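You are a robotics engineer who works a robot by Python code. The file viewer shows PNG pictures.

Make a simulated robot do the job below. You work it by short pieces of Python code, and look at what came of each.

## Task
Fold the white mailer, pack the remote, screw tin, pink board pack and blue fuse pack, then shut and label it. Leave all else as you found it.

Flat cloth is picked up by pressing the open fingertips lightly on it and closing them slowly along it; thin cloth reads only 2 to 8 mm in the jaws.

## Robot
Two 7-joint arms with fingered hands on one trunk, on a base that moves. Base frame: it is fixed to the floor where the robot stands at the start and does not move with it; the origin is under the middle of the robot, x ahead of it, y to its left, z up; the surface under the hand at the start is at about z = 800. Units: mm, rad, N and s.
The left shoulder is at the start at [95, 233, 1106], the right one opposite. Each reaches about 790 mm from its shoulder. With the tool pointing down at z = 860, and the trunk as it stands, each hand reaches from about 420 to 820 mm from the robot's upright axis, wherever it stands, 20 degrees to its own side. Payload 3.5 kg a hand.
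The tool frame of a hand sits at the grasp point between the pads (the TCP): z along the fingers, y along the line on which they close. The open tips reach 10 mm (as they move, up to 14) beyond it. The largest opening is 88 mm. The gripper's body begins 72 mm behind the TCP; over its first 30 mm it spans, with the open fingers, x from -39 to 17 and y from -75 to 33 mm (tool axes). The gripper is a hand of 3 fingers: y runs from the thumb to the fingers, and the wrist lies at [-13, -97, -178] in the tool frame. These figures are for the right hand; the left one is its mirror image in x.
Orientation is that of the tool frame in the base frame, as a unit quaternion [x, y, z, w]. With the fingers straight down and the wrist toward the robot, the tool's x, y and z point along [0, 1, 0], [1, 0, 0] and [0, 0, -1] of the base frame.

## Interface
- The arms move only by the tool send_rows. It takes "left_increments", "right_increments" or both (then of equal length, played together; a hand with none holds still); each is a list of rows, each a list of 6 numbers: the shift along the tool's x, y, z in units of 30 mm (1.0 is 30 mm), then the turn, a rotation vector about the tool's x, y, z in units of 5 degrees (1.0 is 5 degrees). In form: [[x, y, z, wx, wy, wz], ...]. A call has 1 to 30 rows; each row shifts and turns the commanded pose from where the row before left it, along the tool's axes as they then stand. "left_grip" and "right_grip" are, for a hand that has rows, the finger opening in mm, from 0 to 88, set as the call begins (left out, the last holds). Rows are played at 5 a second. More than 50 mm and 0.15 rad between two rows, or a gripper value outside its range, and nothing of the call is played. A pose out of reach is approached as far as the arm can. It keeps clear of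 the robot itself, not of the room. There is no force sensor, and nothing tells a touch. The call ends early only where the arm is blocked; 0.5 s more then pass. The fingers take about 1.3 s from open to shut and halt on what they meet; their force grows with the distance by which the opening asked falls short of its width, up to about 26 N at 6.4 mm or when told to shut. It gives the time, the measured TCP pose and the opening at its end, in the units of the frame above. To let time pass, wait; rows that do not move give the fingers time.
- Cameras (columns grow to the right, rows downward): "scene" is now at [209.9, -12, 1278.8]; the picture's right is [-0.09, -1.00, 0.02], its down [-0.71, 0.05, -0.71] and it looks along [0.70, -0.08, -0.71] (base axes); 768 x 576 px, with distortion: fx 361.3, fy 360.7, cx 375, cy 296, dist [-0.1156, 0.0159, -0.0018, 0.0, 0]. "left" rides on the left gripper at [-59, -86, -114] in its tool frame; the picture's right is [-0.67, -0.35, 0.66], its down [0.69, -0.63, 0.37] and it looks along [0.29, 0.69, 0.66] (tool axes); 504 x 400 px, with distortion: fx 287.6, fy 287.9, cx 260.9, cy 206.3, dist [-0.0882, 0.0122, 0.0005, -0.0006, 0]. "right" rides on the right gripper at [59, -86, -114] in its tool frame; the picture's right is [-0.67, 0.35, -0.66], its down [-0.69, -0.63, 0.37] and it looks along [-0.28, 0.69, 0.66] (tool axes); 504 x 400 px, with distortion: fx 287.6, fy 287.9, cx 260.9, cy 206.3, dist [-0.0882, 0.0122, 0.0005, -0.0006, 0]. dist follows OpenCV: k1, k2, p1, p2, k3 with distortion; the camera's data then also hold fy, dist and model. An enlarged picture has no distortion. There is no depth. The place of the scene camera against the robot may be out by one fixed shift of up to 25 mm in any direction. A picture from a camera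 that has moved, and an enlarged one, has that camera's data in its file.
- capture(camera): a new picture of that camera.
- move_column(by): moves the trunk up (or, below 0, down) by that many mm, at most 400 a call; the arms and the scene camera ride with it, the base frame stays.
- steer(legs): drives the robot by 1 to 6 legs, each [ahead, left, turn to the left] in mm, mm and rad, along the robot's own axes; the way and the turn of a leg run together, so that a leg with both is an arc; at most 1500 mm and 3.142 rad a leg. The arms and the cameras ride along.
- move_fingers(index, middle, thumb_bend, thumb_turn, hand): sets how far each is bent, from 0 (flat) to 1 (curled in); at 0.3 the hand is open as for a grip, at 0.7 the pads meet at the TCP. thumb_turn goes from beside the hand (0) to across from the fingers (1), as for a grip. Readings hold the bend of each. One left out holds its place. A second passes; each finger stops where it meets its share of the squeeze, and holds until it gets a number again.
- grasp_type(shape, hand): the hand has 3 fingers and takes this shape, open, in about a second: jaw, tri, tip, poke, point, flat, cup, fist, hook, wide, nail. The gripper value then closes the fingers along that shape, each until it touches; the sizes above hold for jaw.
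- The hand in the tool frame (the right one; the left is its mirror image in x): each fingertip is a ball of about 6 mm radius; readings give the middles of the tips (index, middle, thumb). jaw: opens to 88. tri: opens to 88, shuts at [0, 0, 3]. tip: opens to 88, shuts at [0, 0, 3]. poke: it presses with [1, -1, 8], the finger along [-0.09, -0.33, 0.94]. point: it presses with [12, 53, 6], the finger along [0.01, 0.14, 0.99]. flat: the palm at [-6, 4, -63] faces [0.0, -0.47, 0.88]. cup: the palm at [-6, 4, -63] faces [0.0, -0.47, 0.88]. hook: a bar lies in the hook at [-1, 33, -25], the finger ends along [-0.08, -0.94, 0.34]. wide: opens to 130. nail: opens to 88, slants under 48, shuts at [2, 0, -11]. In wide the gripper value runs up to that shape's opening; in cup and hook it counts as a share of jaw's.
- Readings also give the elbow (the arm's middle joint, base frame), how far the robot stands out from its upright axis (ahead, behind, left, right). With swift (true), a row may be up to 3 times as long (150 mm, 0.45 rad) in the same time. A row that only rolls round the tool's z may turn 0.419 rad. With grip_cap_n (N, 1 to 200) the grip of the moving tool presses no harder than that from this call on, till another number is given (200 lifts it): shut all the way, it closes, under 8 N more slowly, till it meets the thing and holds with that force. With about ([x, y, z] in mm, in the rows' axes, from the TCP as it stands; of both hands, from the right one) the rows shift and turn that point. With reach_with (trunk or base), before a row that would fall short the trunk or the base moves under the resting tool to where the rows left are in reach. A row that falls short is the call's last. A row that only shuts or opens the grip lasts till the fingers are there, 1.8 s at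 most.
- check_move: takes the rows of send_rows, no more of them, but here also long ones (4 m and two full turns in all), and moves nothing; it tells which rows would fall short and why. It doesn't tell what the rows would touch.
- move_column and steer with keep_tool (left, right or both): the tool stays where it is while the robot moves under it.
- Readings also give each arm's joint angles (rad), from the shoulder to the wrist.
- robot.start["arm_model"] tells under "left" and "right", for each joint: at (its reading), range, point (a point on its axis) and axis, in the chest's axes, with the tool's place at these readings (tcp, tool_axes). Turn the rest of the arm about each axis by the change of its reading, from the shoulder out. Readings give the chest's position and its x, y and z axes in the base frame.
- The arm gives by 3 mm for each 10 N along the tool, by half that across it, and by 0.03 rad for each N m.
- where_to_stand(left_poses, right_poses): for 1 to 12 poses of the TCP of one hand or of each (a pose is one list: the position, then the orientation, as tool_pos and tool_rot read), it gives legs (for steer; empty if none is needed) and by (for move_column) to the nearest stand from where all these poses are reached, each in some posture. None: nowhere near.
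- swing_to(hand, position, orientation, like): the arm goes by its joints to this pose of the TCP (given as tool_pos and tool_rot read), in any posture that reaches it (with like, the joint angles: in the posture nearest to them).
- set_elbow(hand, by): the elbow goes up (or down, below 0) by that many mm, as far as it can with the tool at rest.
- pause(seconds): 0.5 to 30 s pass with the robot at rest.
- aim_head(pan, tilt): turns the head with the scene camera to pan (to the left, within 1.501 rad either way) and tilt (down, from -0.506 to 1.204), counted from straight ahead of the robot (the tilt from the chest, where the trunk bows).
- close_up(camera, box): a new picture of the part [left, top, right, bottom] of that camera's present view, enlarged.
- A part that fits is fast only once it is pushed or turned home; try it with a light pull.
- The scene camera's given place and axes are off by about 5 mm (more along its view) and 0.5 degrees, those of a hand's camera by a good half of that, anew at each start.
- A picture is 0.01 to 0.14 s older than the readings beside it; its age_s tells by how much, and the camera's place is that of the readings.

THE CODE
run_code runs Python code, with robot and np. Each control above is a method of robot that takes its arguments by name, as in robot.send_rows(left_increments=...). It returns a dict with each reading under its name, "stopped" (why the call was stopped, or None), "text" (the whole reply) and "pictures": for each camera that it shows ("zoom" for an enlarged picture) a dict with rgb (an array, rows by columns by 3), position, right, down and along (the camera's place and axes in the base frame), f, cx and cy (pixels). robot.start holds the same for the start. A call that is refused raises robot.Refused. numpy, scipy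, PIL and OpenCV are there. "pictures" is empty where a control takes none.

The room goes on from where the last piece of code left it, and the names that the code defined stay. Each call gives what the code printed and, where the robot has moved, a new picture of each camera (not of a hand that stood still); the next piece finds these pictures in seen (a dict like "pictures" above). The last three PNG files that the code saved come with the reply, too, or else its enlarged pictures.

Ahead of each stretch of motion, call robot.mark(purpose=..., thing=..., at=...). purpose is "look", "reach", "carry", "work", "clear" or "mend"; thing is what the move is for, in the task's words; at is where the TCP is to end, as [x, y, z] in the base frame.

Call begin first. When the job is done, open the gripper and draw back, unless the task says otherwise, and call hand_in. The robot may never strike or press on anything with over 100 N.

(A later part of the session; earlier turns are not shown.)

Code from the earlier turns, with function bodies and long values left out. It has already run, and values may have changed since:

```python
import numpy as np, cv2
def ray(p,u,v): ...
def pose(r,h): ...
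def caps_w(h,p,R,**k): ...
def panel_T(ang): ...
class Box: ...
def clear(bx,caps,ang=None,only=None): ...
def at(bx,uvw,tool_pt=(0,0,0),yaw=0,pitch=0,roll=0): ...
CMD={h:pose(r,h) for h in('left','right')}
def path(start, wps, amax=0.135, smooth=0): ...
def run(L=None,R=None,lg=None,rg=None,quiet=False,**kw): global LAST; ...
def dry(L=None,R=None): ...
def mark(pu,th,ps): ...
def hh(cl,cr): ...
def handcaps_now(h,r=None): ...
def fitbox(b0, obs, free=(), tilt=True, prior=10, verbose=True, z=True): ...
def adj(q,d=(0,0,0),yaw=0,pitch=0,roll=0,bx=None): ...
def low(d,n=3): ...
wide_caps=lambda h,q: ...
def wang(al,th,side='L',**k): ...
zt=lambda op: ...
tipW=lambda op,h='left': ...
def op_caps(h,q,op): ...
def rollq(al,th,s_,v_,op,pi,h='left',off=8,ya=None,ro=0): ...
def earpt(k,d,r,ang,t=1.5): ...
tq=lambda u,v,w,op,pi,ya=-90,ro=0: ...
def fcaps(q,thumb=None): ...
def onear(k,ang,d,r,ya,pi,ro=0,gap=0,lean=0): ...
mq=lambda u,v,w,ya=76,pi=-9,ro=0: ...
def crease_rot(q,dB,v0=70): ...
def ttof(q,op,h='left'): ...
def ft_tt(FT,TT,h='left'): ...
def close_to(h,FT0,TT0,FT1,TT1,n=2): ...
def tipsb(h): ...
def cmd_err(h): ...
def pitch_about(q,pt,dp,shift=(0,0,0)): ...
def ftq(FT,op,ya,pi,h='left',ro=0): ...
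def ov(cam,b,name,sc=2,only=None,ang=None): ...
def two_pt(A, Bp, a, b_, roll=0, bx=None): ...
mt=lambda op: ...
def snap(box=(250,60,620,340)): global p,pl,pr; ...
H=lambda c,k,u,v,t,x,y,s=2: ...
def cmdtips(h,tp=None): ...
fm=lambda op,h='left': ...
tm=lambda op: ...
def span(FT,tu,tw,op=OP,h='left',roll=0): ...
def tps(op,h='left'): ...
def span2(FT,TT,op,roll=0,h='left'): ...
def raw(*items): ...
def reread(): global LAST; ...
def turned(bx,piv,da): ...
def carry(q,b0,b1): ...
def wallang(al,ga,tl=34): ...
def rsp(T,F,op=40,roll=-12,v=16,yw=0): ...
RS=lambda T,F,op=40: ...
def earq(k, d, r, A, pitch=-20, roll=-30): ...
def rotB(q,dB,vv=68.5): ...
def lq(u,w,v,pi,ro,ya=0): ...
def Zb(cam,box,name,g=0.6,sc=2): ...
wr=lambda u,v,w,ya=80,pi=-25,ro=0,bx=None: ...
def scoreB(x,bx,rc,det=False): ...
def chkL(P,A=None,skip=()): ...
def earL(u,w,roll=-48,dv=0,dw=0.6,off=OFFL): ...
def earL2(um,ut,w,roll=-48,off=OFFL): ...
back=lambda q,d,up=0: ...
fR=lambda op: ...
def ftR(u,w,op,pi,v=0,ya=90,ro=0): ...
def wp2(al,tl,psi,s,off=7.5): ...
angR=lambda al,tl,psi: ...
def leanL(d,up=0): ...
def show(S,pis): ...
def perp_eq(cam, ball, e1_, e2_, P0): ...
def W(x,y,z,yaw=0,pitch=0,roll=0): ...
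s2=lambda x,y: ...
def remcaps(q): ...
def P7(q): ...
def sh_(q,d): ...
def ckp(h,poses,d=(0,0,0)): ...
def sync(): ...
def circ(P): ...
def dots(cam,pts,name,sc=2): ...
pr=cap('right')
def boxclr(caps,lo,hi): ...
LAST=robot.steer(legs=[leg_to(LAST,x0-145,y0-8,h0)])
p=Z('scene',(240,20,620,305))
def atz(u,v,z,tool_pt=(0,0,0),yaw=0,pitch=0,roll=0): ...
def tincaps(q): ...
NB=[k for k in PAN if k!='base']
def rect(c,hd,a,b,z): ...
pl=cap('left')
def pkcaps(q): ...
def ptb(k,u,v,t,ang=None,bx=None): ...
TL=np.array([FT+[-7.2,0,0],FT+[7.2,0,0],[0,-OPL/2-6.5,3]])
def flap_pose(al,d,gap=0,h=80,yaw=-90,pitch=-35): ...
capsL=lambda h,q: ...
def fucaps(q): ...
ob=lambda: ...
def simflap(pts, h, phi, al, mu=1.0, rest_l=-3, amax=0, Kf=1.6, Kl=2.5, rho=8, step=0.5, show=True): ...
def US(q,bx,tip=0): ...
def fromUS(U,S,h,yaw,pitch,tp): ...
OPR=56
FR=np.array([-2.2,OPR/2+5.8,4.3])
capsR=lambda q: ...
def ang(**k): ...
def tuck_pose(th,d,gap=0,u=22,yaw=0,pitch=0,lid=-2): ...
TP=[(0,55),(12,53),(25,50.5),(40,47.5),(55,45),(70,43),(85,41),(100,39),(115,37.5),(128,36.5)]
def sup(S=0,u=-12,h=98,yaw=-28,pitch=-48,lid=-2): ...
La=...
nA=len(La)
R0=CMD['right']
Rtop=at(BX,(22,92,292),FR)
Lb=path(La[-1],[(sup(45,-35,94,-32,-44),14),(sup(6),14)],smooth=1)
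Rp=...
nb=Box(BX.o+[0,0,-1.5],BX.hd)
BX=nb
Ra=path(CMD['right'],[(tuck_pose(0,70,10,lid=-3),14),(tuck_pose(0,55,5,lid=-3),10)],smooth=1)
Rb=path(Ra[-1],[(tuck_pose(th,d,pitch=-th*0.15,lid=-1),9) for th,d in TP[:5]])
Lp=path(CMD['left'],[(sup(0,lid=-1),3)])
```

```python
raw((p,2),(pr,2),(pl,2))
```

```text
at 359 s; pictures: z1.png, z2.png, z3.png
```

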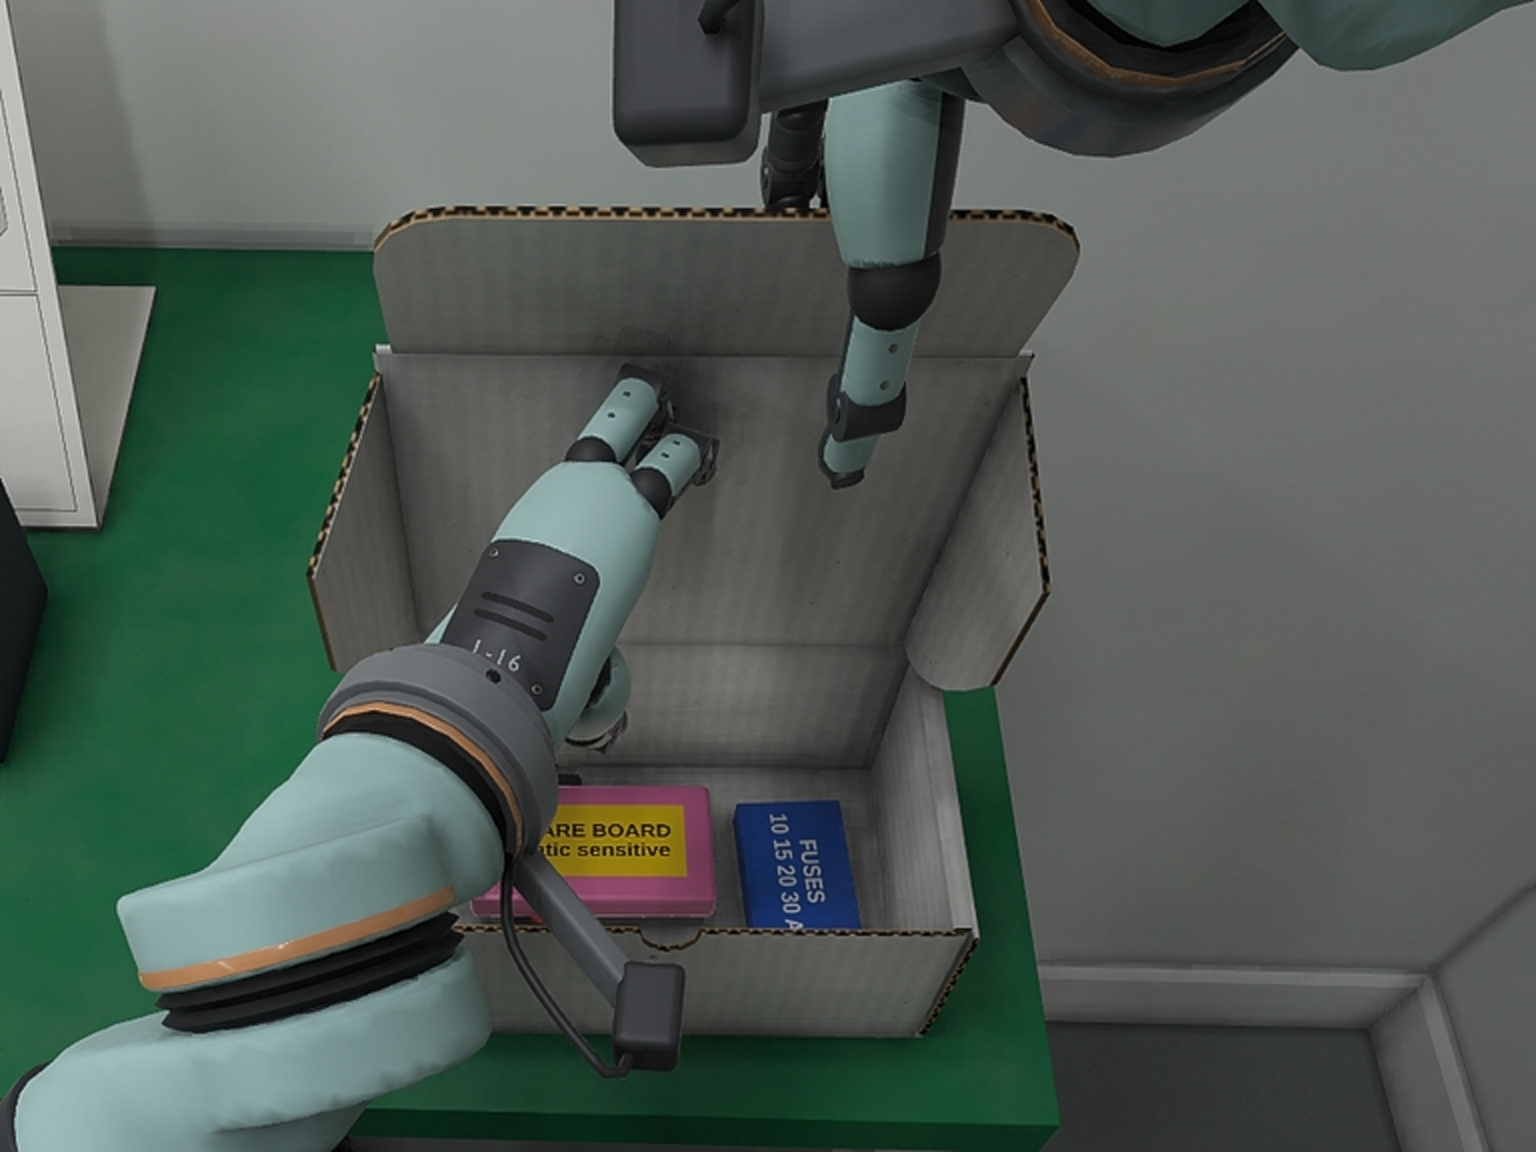

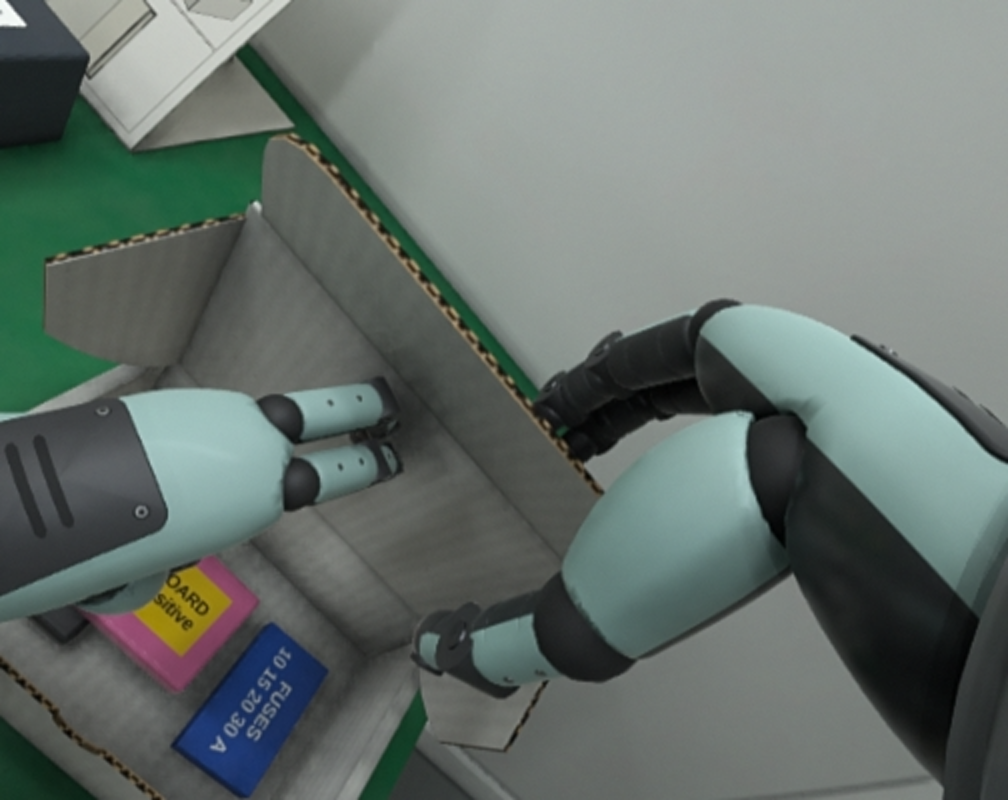

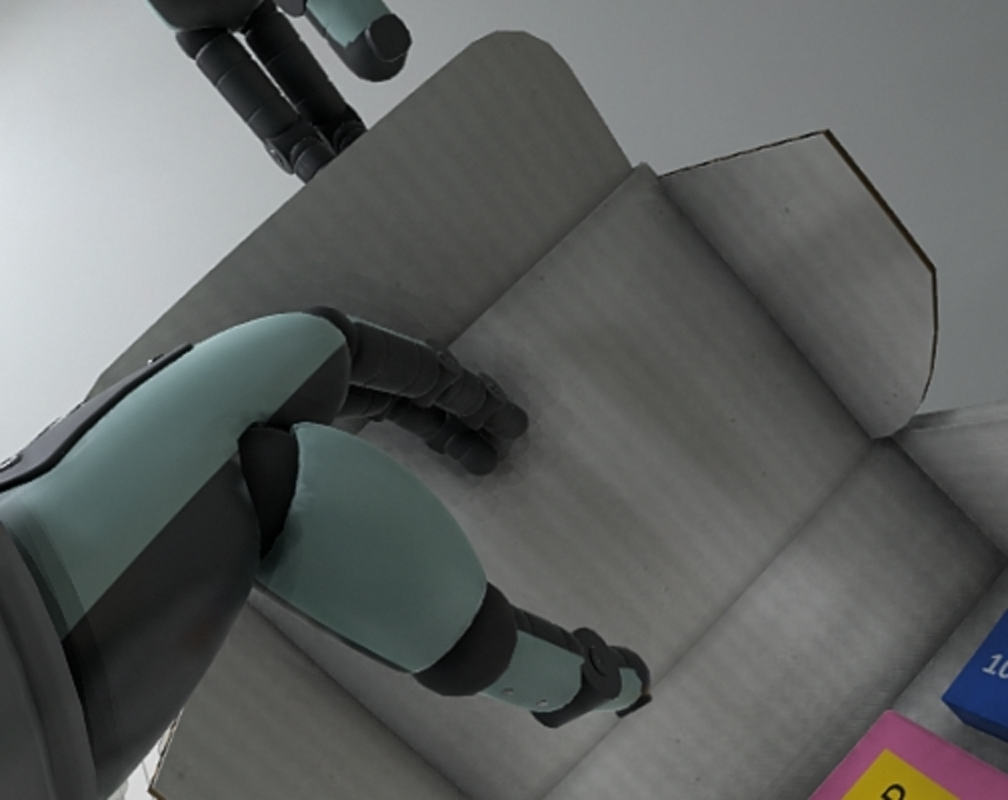

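```python
obs=[H(p,'F',105,-138,1.5,972,931),H(p,'lid',-98,272,1.5,376,347),H(p,'lid',98,272,1.5,1033,354),H(p,'dL',-158,245,1.5,311,574),H(p,'dL',-158,200,1.5,334,669),H(p,'dR',158,245,1.5,1046,592),H(p,'dR',158,200,1.5,996,684),H(p,'oR',108,-70.5,0,921,1035),H(p,'lid',98,138,3,903,642),H(p,'tuck',-74,336,1.5,432,213),H(p,'tuck',74,336,1.5,1038,216),H(p,'F',0,-129,1.5,671,947),
H(pl,'dR',158,245,1.5,827,130),H(pl,'dR',158,200,1.5,935,269),H(pl,'lid',98,272,1.5,643,165),H(pl,'lid',98,138,3,874,438),H(pl,'dL',-158,245,1.5,151,791),
H(pr,'dL',-158,245,1.5,47,261),H(pr,'dL',-158,200,1.5,45,333),H(pr,'lid',-98,272,1.5,253,205),H(pr,'dR',158,245,1.5,506,749),H(pr,'tuck',-74,336,1.5,294,139)]
b=fitbox(BX,obs,free=('B','lid','dL','dR','tuck'),tilt=False,z=True,prior=30)
ov(p,b,'z1.png',2); ov(pl,b,'z2.png'); ov(pr,b,'z3.png')
def onpanel(b,k,X,A=None):
    T=panel_T(b.ang if A is None else A)[k]; return (b.b(X)-T[1])@T[0]
def tipsw(h): p_,R_=pose(LAST,h); return np.array([p_+R_@t for t in LAST[h+'_fingertips']])
print(onpanel(b,'tuck',tipsw('right')),onpanel(b,'lid',tipsw('left')))
print(low(clear(b,handcaps_now('left')),3),low(clear(b,handcaps_now('right')),2))
```

```text
o [ 520.6 -589.7  804.1] rel [-4.4 15.3  0.5] hd -1.3 tilt [0. 0. 0.] {'oL': 90.0, 'tL': 90.0, 'iL': 90.0, 'F': 92.7, 'B': 87.9, 'eBR': 87.4, 'eFR': 87.0, 'lid': 14.5, 'dR': 79.2, 'oR': 90.0, 'eFL': 90.0, 'eBL': 90.0, 'tR': 90.0, 'iR': 90.0, 'dL': 68.8, 'tuck': 16.2}
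res [ 2.9  4.1  3.6  3.5  0.3  2.8  0.2  1.7  1.8  1.8  0.9  1.5  3.7  8.1  0.8  4.3  7.5  0.9  3.4  2.1  4.1 11.7]
[[ 15.3 315.1  -1.8]
 [ 29.8 314.4  -2.6]
 [ 27.4 339.5  62.7]] [[  1.8 239.3  13.4]
 [-12.6 237.4  10.6]
 [-24.2 192.   73. ]]
[('lid', 1.1, 'midtip'), ('tuck', 11.9, 'mid'), ('F', 53.7, 'thumb')] [('tuck', -4.7, 'idxtip'), ('lid', 35.8, 'midtip')]
at 359 s; pictures: z1.png, z2.png, z3.png
```

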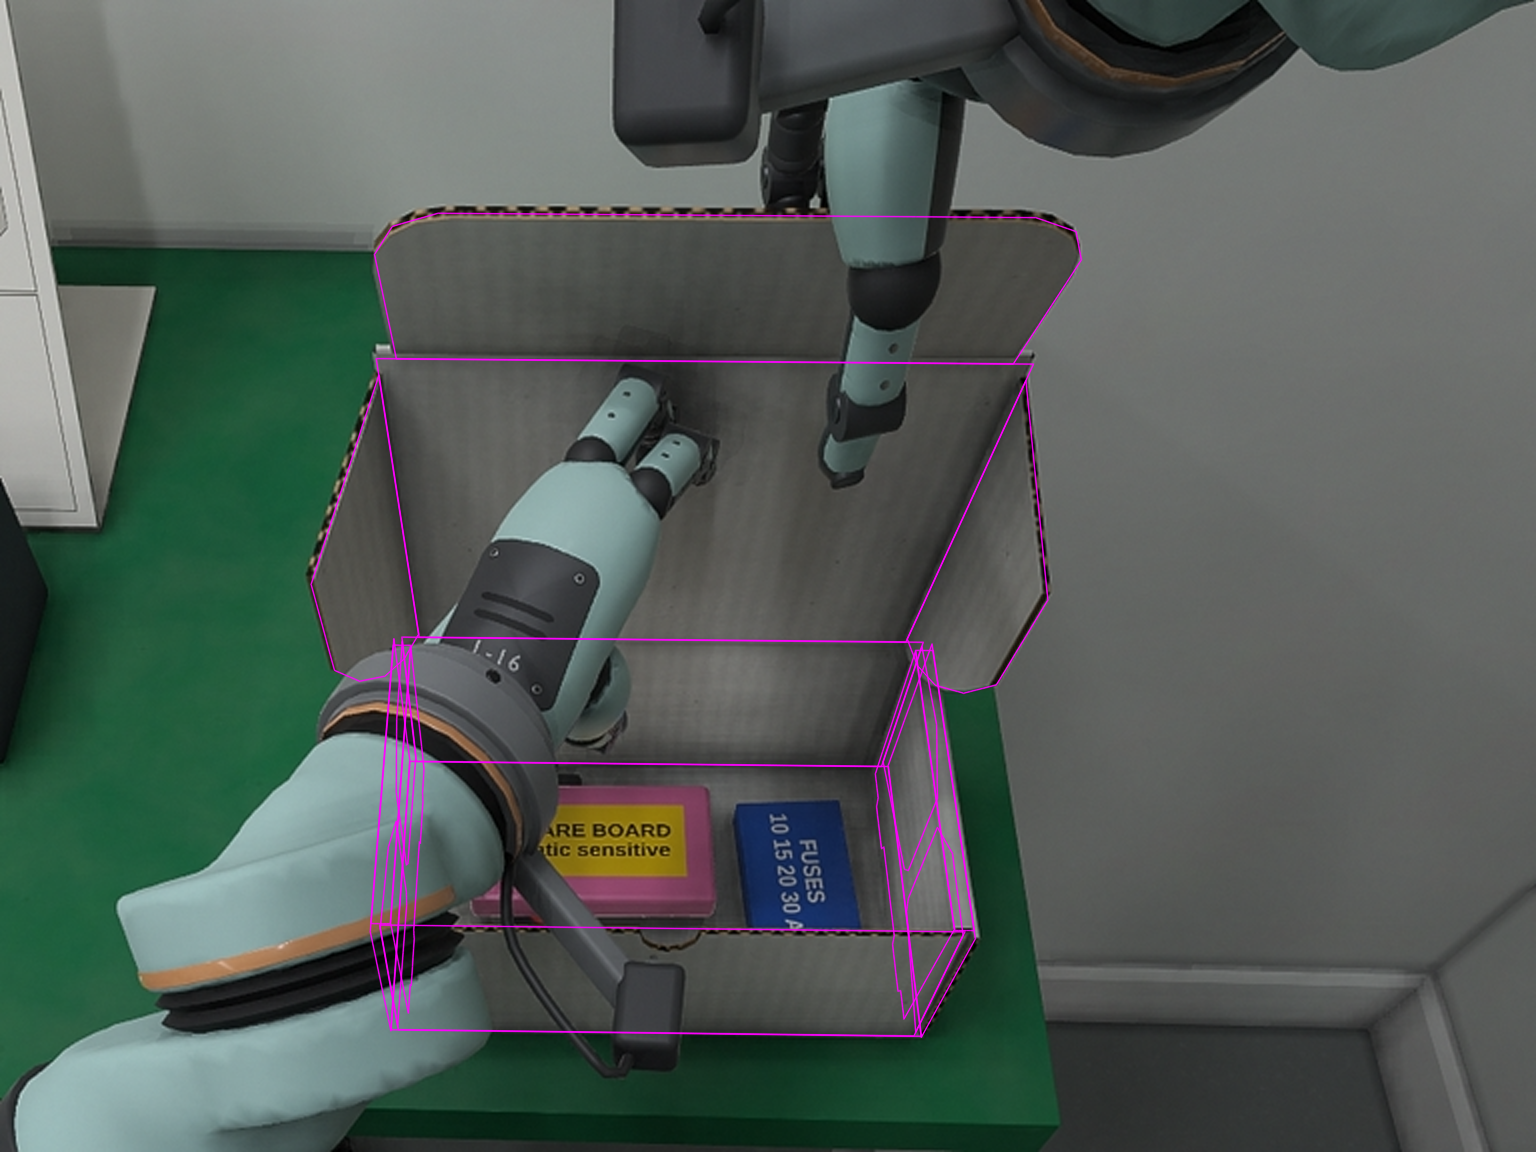

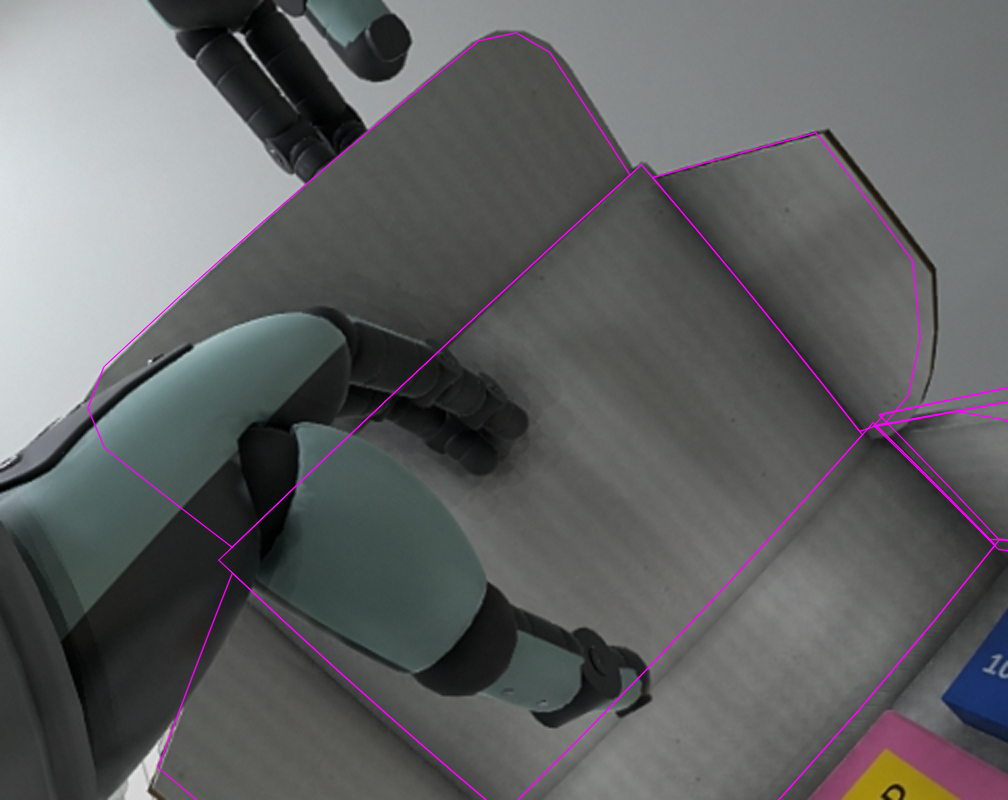

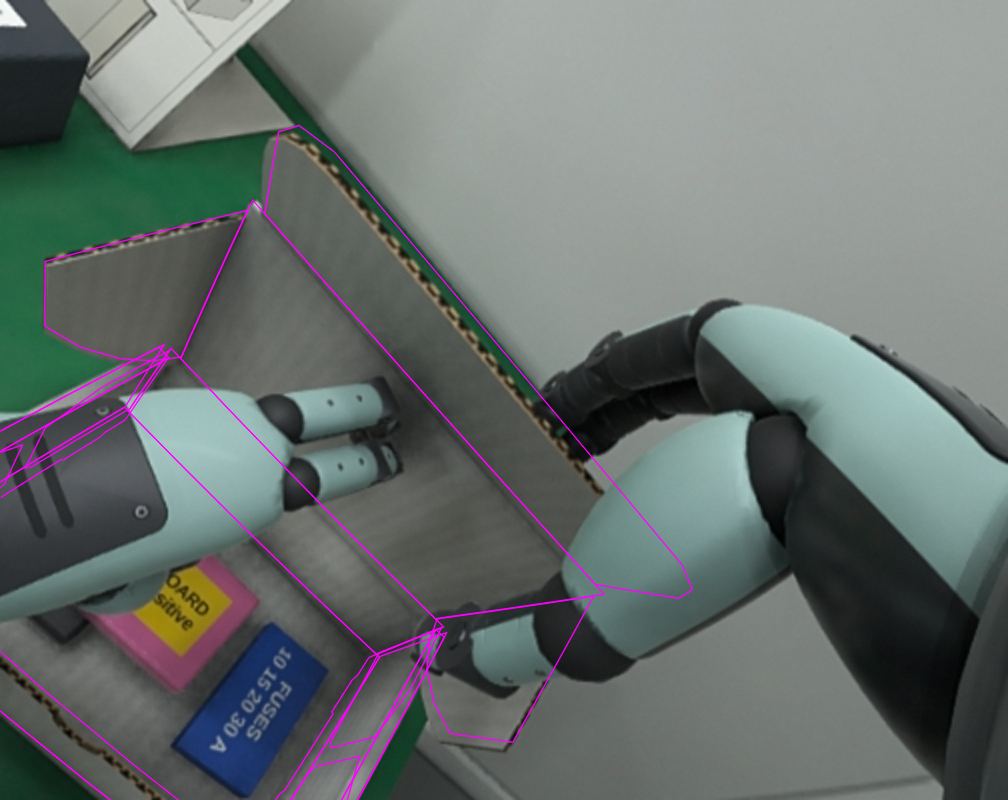

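```python
BX=b
z1=Zb('left',(410,175,494,242),'z1.png',0.5,2)
z2=Zb('scene',(455,130,519,178),'z2.png',0.6,1)
z3=Zb('right',(30,150,114,217),'z3.png',0.5,2)
```

```text
at 359 s; pictures: z1.png, z2.png, z3.png
```

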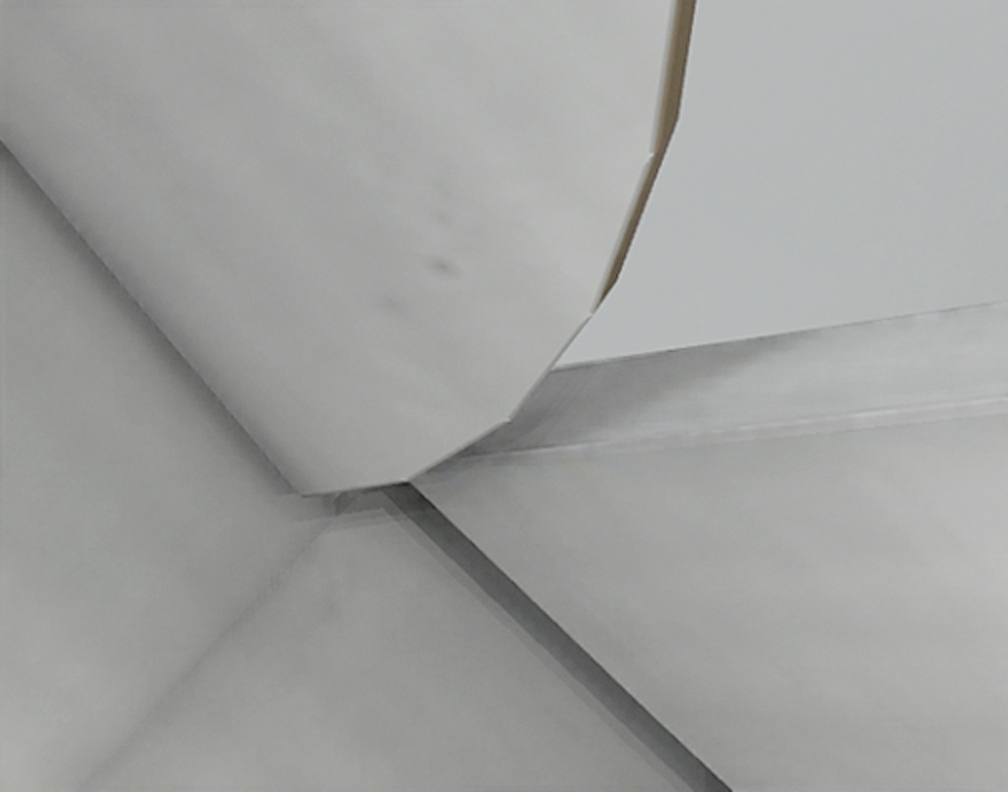

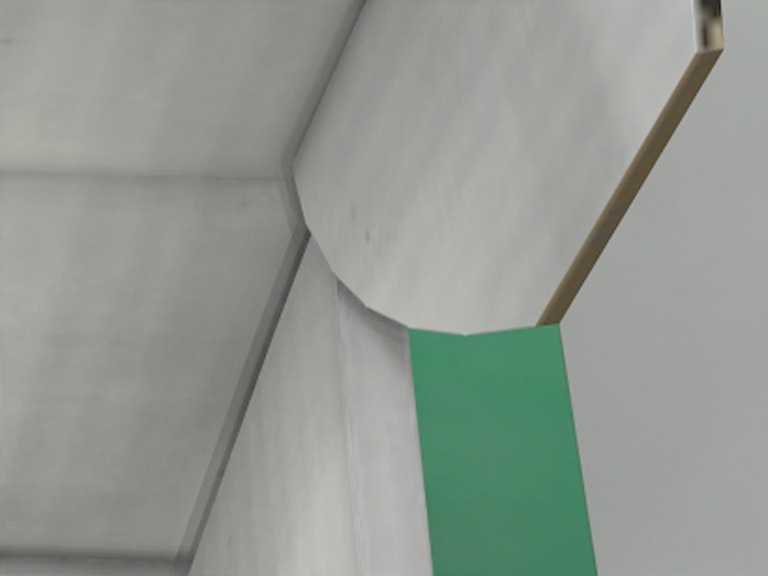

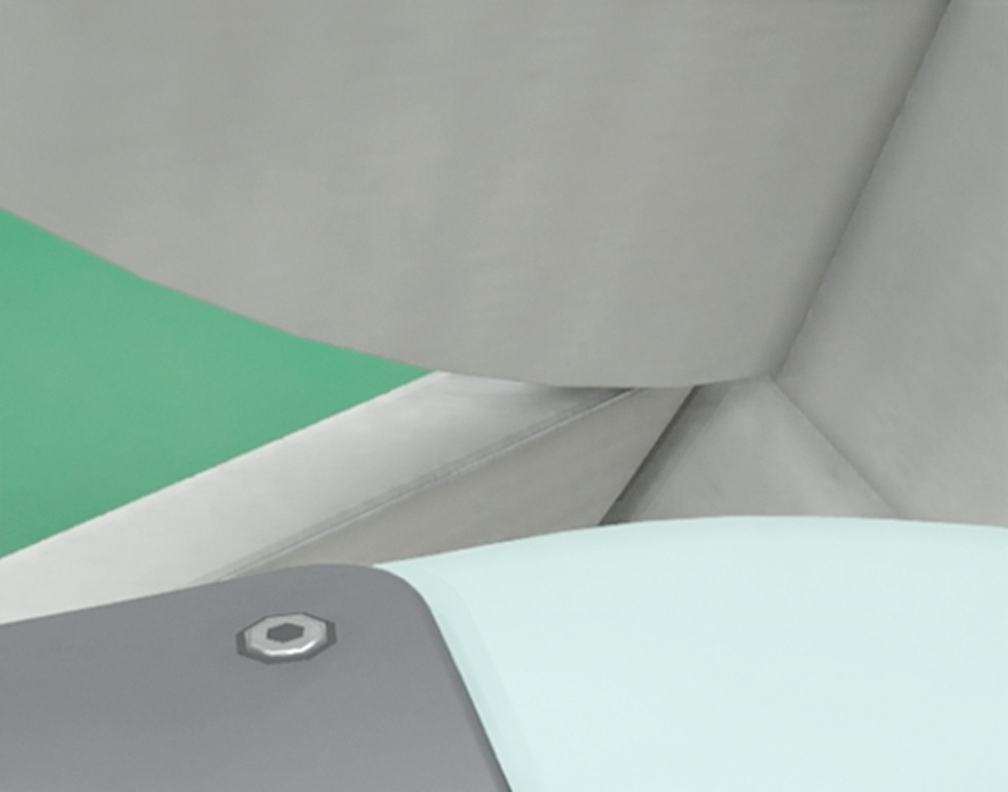

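```python
nb=Box(BX.w(0,-1,-0.5),BX.hd); nb.ang=dict(BX.ang); BX=nb
LID0=3.5
def sup(S=0,u=4,h=116,yaw=-24,pitch=-60,lid=LID0): return at(BX,ptb('lid',u,138+h,3+6.3+S,ang(lid=lid)),TL[1],yaw,pitch)
def tuck_pose(th,d,gap=0,u=10,yaw=0,pitch=0,lid=LID0): return at(BX,ptb('tuck',u,272+d,-6.2-gap,ang(lid=lid,tuck=th)),FR,yaw,pitch)
TP=[(6,59,116),(14,54,114),(23,49.5,112),(33,45.5,109),(45,41.5,106),(58,39,103)]
for th,d,h in TP:
    q=tuck_pose(th,d,pitch=-8-th*0.15); c=capsR(q); A=ang(lid=LID0,tuck=th); cl=capsL('left',sup(h=h))
    print(th,BX.b(q[0]),low(clear(BX,c,A),2),'| L',low(clear(BX,cl,A),4),hh(cl,c))
print(ckp('left',[sup()]),BX.b(CMD['left'][0]),BX.b(sup()[0]),BX.b(CMD['right'][0]))
```

```text
6 [  7.8  35.2 261.9] [('tuck', -0.3, 'idxtip'), ('lid', 53.0, 'idxtip')] | L [('lid', -0.2, 'midtip'), ('tuck', 10.5, 'mid'), ('F', 58.6, 'wrist'), ('tL', 60.3, 'wrist')] (34.2, 'idx', 'thumbtip')
14 [  7.8  28.3 255.8] [('tuck', -0.3, 'idxtip'), ('lid', 47.9, 'idxtip')] | L [('lid', -0.2, 'midtip'), ('tuck', 11.8, 'mid'), ('F', 56.7, 'wrist'), ('tL', 58.5, 'wrist')] (30.4, 'idx', 'thumbtip')
23 [  7.8  21.8 249.2] [('tuck', -0.3, 'idxtip'), ('lid', 43.2, 'idxtip')] | L [('lid', -0.2, 'midtip'), ('tuck', 13.2, 'mid'), ('F', 54.8, 'wrist'), ('tL', 56.7, 'wrist')] (26.7, 'palm', 'thumbtip')
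33 [  7.8  16.  241.9] [('tuck', -0.3, 'idxtip'), ('lid', 39.1, 'idxtip')] | L [('lid', -0.2, 'midtip'), ('tuck', 15.3, 'mid'), ('F', 52.0, 'wrist'), ('tL', 54.0, 'wrist')] (22.7, 'palm', 'thumbtip')
45 [  7.8  10.7 233.2] [('tuck', -0.3, 'idxtip'), ('lid', 34.9, 'idxtip')] | L [('lid', -0.2, 'midtip'), ('tuck', 17.5, 'mid'), ('F', 49.3, 'wrist'), ('tL', 51.4, 'wrist')] (18.3, 'palm', 'thumbtip')
58 [  7.8   6.  224.3] [('tuck', -0.3, 'idxtip'), ('lid', 32.2, 'idxtip')] | L [('lid', -0.2, 'midtip'), ('tuck', 15.4, 'mid'), ('F', 46.5, 'wrist'), ('tL', 48.8, 'wrist')] (15.1, 'palm', 'thumbtip')
every row is in reach [-14.9  16.1 140.6] [  3.1  36.7 152.8] [ 25.2  -7.4 235.3]
at 359 s; pictures: scene
```

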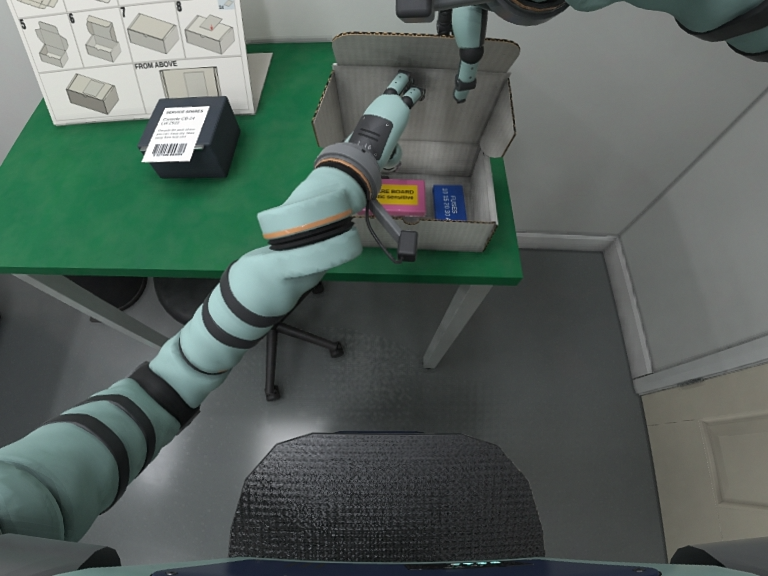

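```python
Rq=tuck_pose(5,59,2)
Rp=path(CMD['right'],[(tuck_pose(12,48,1,u=18,lid=9),12),(Rq,12)],smooth=1)
Lp=[CMD['left']]+path(CMD['left'],[(sup(2,-6,108,-24,-54,lid=9),10),(sup(0),10)],smooth=1)
mark('mend','tuck flap of the mailer',Rq)
run(Lp,Rp); BX.ang.update(lid=LID0,tuck=6); snap((240,0,620,285))
```

```text
left uvw [  2.5  36.  151.8] err [-0.5 -0.7 -1. ] rot(deg) [0.  0.  0.2] open 68.7 [0.39, 0.39, 0.39, 0.98] tips [[-5.5, 39.4, 4.1], [8.5, 40.0, 3.7], [0.1, -40.8, 2.6]]
right uvw [  8.5  38.5 268.1] err [ 0.7 -0.1  0.7] rot(deg) [-0.1 -0.1  0. ] open 55.9 [0.44, 0.45, 0.45, 0.99] tips [[4.8, 34.6, 3.1], [-9.4, 33.6, 2.4], [0.0, -34.2, 2.5]]
t 361.0 stopped None chest [39.6, -546.4, 1094.4]
at 361 s; pictures: scene, right, left, z1.png, z2.png, z3.png
```

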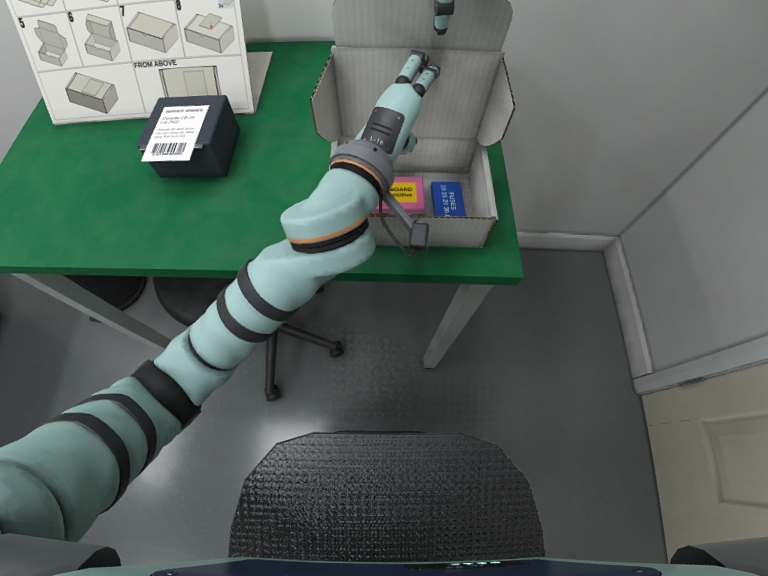

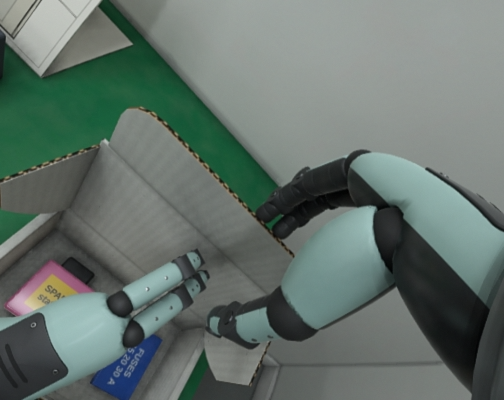

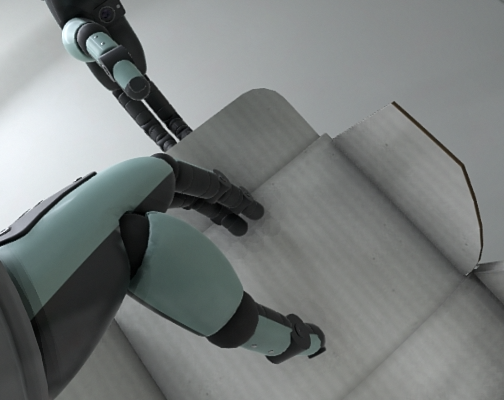

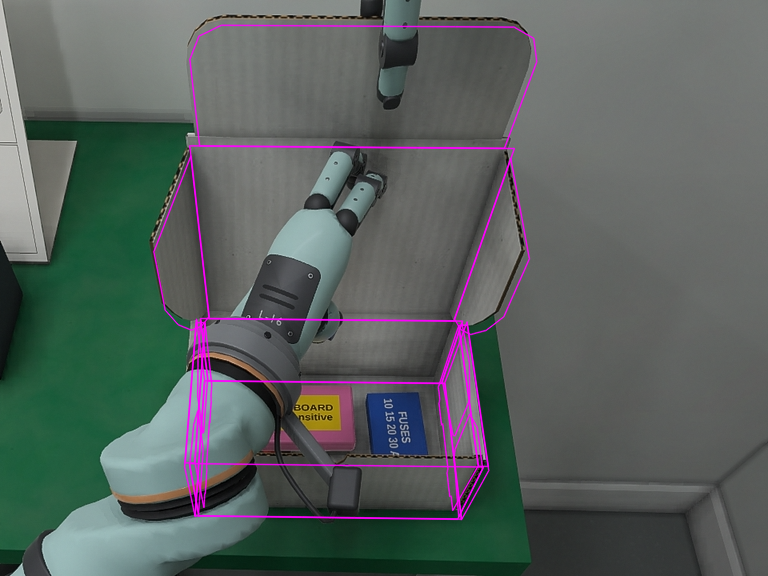

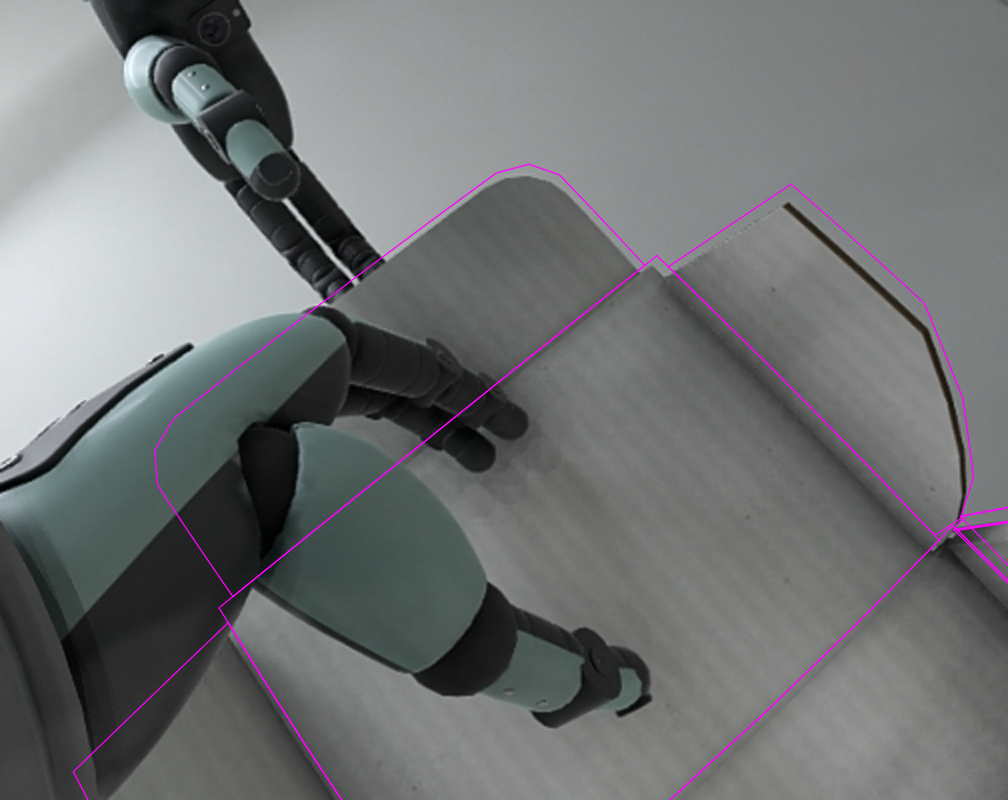

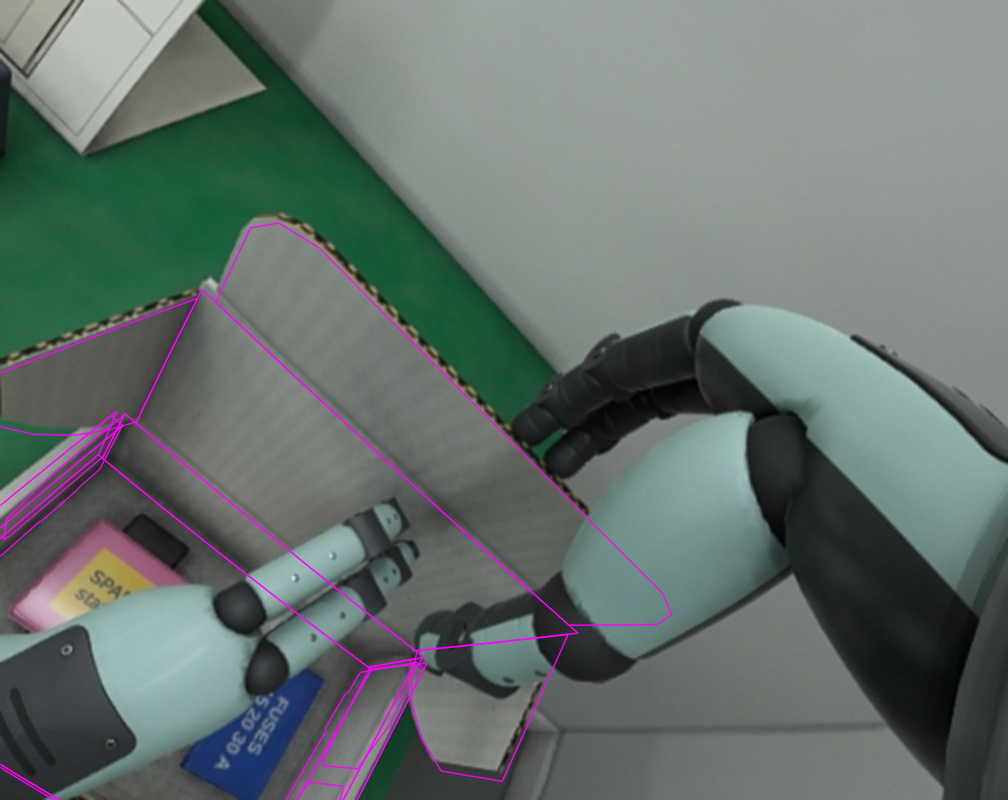

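```python
obs=[H(p,'F',105,-138,1.5,481,459,1),H(p,'lid',-98,272,1.5,187,134,1),H(p,'lid',98,272,1.5,509,139,1),H(p,'dL',-158,245,1.5,151,242,1),H(p,'dR',158,245,1.5,523,250,1),H(p,'oR',108,-70.5,0,457,510,1),H(p,'tuck',-74,336,1.5,215,18,1),H(p,'tuck',74,336,1.5,509,21,1),
H(pl,'dR',158,245,1.5,785,205),H(pl,'dR',158,200,1.5,926,331),H(pl,'lid',98,272,1.5,653,268),H(pl,'lid',98,138,3,934,551),
H(pr,'lid',-98,272,1.5,205,281),H(pr,'dR',158,245,1.5,500,768),H(pr,'tuck',-74,336,1.5,281,216)]
b=fitbox(BX,obs,free=('B','lid','dL','dR','tuck'),tilt=False,z=True,prior=10)
print(onpanel(b,'tuck',tipsw('right')),onpanel(b,'lid',tipsw('left')))
z1=Zb('right',(230,170,314,250),'z1.png',0.5,2); z2=Zb('left',(140,110,224,177),'z2.png',0.5,2)
# triangulate the tuck's top edge from the two hand cameras
def plane(cam,a,b_): o,d1=ray(cam,*a); _,d2=ray(cam,*b_); n=np.cross(d1,d2); return n/np.linalg.norm(n),o
n1,o1=plane(pl,s2(385,262),s2(500,180)); n2,o2=plane(pr,s2(320,246),s2(585,508))
X=np.linalg.solve(np.array([n1,n2,BX.R[:,0]]),[n1@o1,n2@o2,BX.R[:,0]@tipsw('right')[0]]); print('edge',b.b(X),'model',ptb('tuck',0,336,1.5,bx=b),'tips',b.b(tipsw('right')))
```

```text
o [ 528.2 -587.3  802.9] rel [-2.6  8.5 -0.7] hd -1.7 tilt [0. 0. 0.] {'oL': 90.0, 'tL': 90.0, 'iL': 90.0, 'F': 92.7, 'B': 89.9, 'eBR': 87.4, 'eFR': 87.0, 'lid': 1.7, 'dR': 79.1, 'oR': 90.0, 'eFL': 90.0, 'eBL': 90.0, 'tR': 90.0, 'iR': 90.0, 'dL': 68.8, 'tuck': 5.2}
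res [ 3.   4.4  3.6  2.1  2.5  1.3  1.7  1.4  1.6  6.1  0.6  2.7  2.7  1.6 14.1]
[[  5.8 334.   -3.8]
 [ 20.1 334.8  -3. ]
 [ 11.1 342.8  64.4]] [[ 19.3 253.7  21.9]
 [  6.4 254.2  16.4]
 [ -2.4 185.9  59.5]]
edge [  5.9  54.9 267. ] model [  0.  59. 267.] tips [[  5.8  64.5 265.6]
 [ 20.1  63.6 266.4]
 [ 11.1  -4.2 266.3]]
at 361 s; pictures: z1.png, z2.png
```

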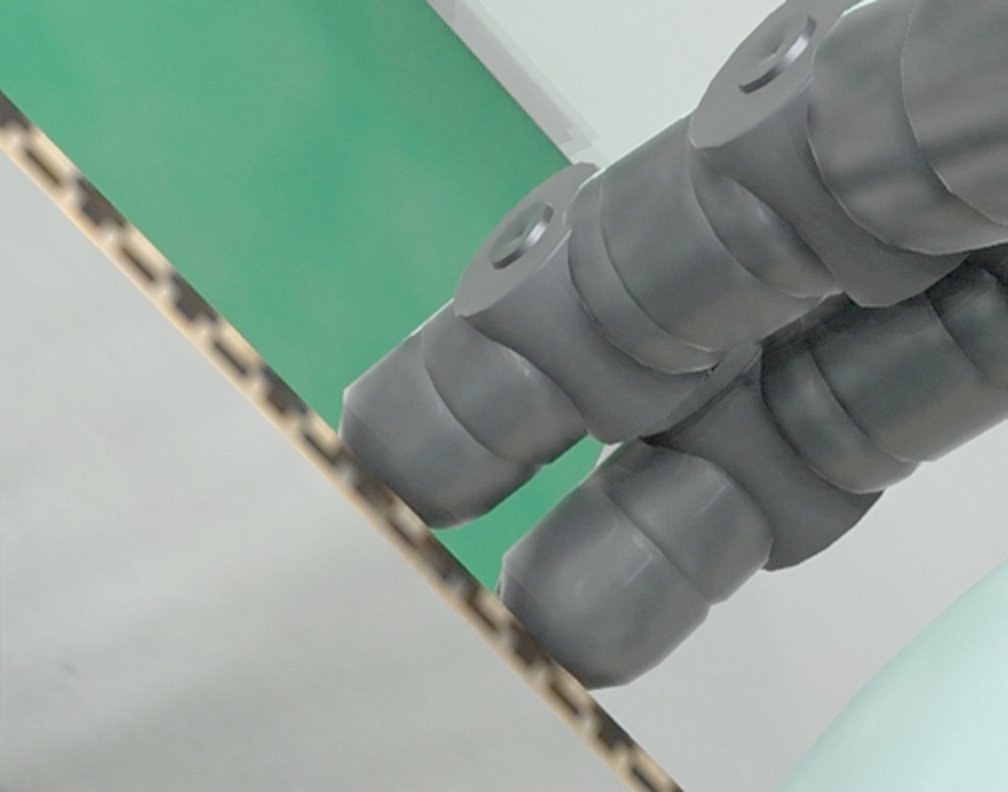

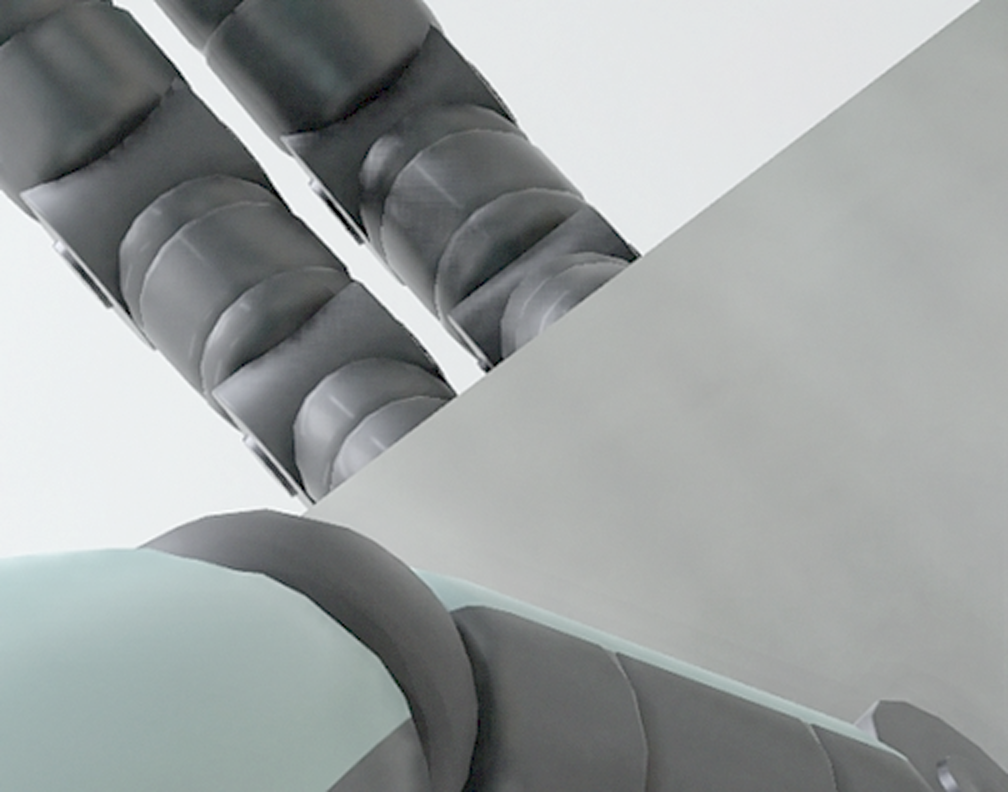

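```python
nb=Box(b.w(0,-3,0),b.hd); nb.ang=dict(b.ang); BX=nb; LID0=1.5
def sup(S=0,u=9,h=116,yaw=-24,pitch=-60,lid=LID0): return at(BX,ptb('lid',u,138+h,3+6.3+S,ang(lid=lid)),TL[1],yaw,pitch)
def tuck_pose(th,d,gap=0,u=12,yaw=0,pitch=0,lid=LID0): return at(BX,ptb('tuck',u,272+d,-6.2-gap,ang(lid=lid,tuck=th)),FR,yaw,pitch)
TP=[(8,58,116),(15,53.5,114),(24,49,112),(35,44.5,109)]
Lp=[sup(0)]+[sup(-0.5,h=h) for th,d,h in TP]; Rp=[tuck_pose(5,60)]+[tuck_pose(th,d) for th,d,h in TP]
mark('work','tuck flap of the mailer',Rp[-1])
run(Lp,Rp); BX.ang.update(lid=LID0,tuck=35); snap((240,0,620,285))
```

```text
left uvw [  7.5  32.5 148.3] err [-0.6 -2.6  2.5] rot(deg) [0.5 0.  0. ] open 68.3 [0.39, 0.4, 0.39, 0.98] tips [[-5.5, 39.4, 4.1], [7.9, 39.0, 2.9], [0.1, -40.8, 2.6]]
right uvw [  9.6  12.6 250.8] err [-0.2 -0.4  2.6] rot(deg) [ 0.3 -0.2 -0.1] open 57.4 [0.43, 0.43, 0.45, 0.99] tips [[5.3, 36.3, 3.0], [-9.7, 35.4, 3.7], [0.0, -34.2, 2.5]]
t 362.4 stopped None chest [38.8, -545.4, 1092.5]
at 362 s; pictures: scene, right, left, z1.png, z2.png, z3.png
```

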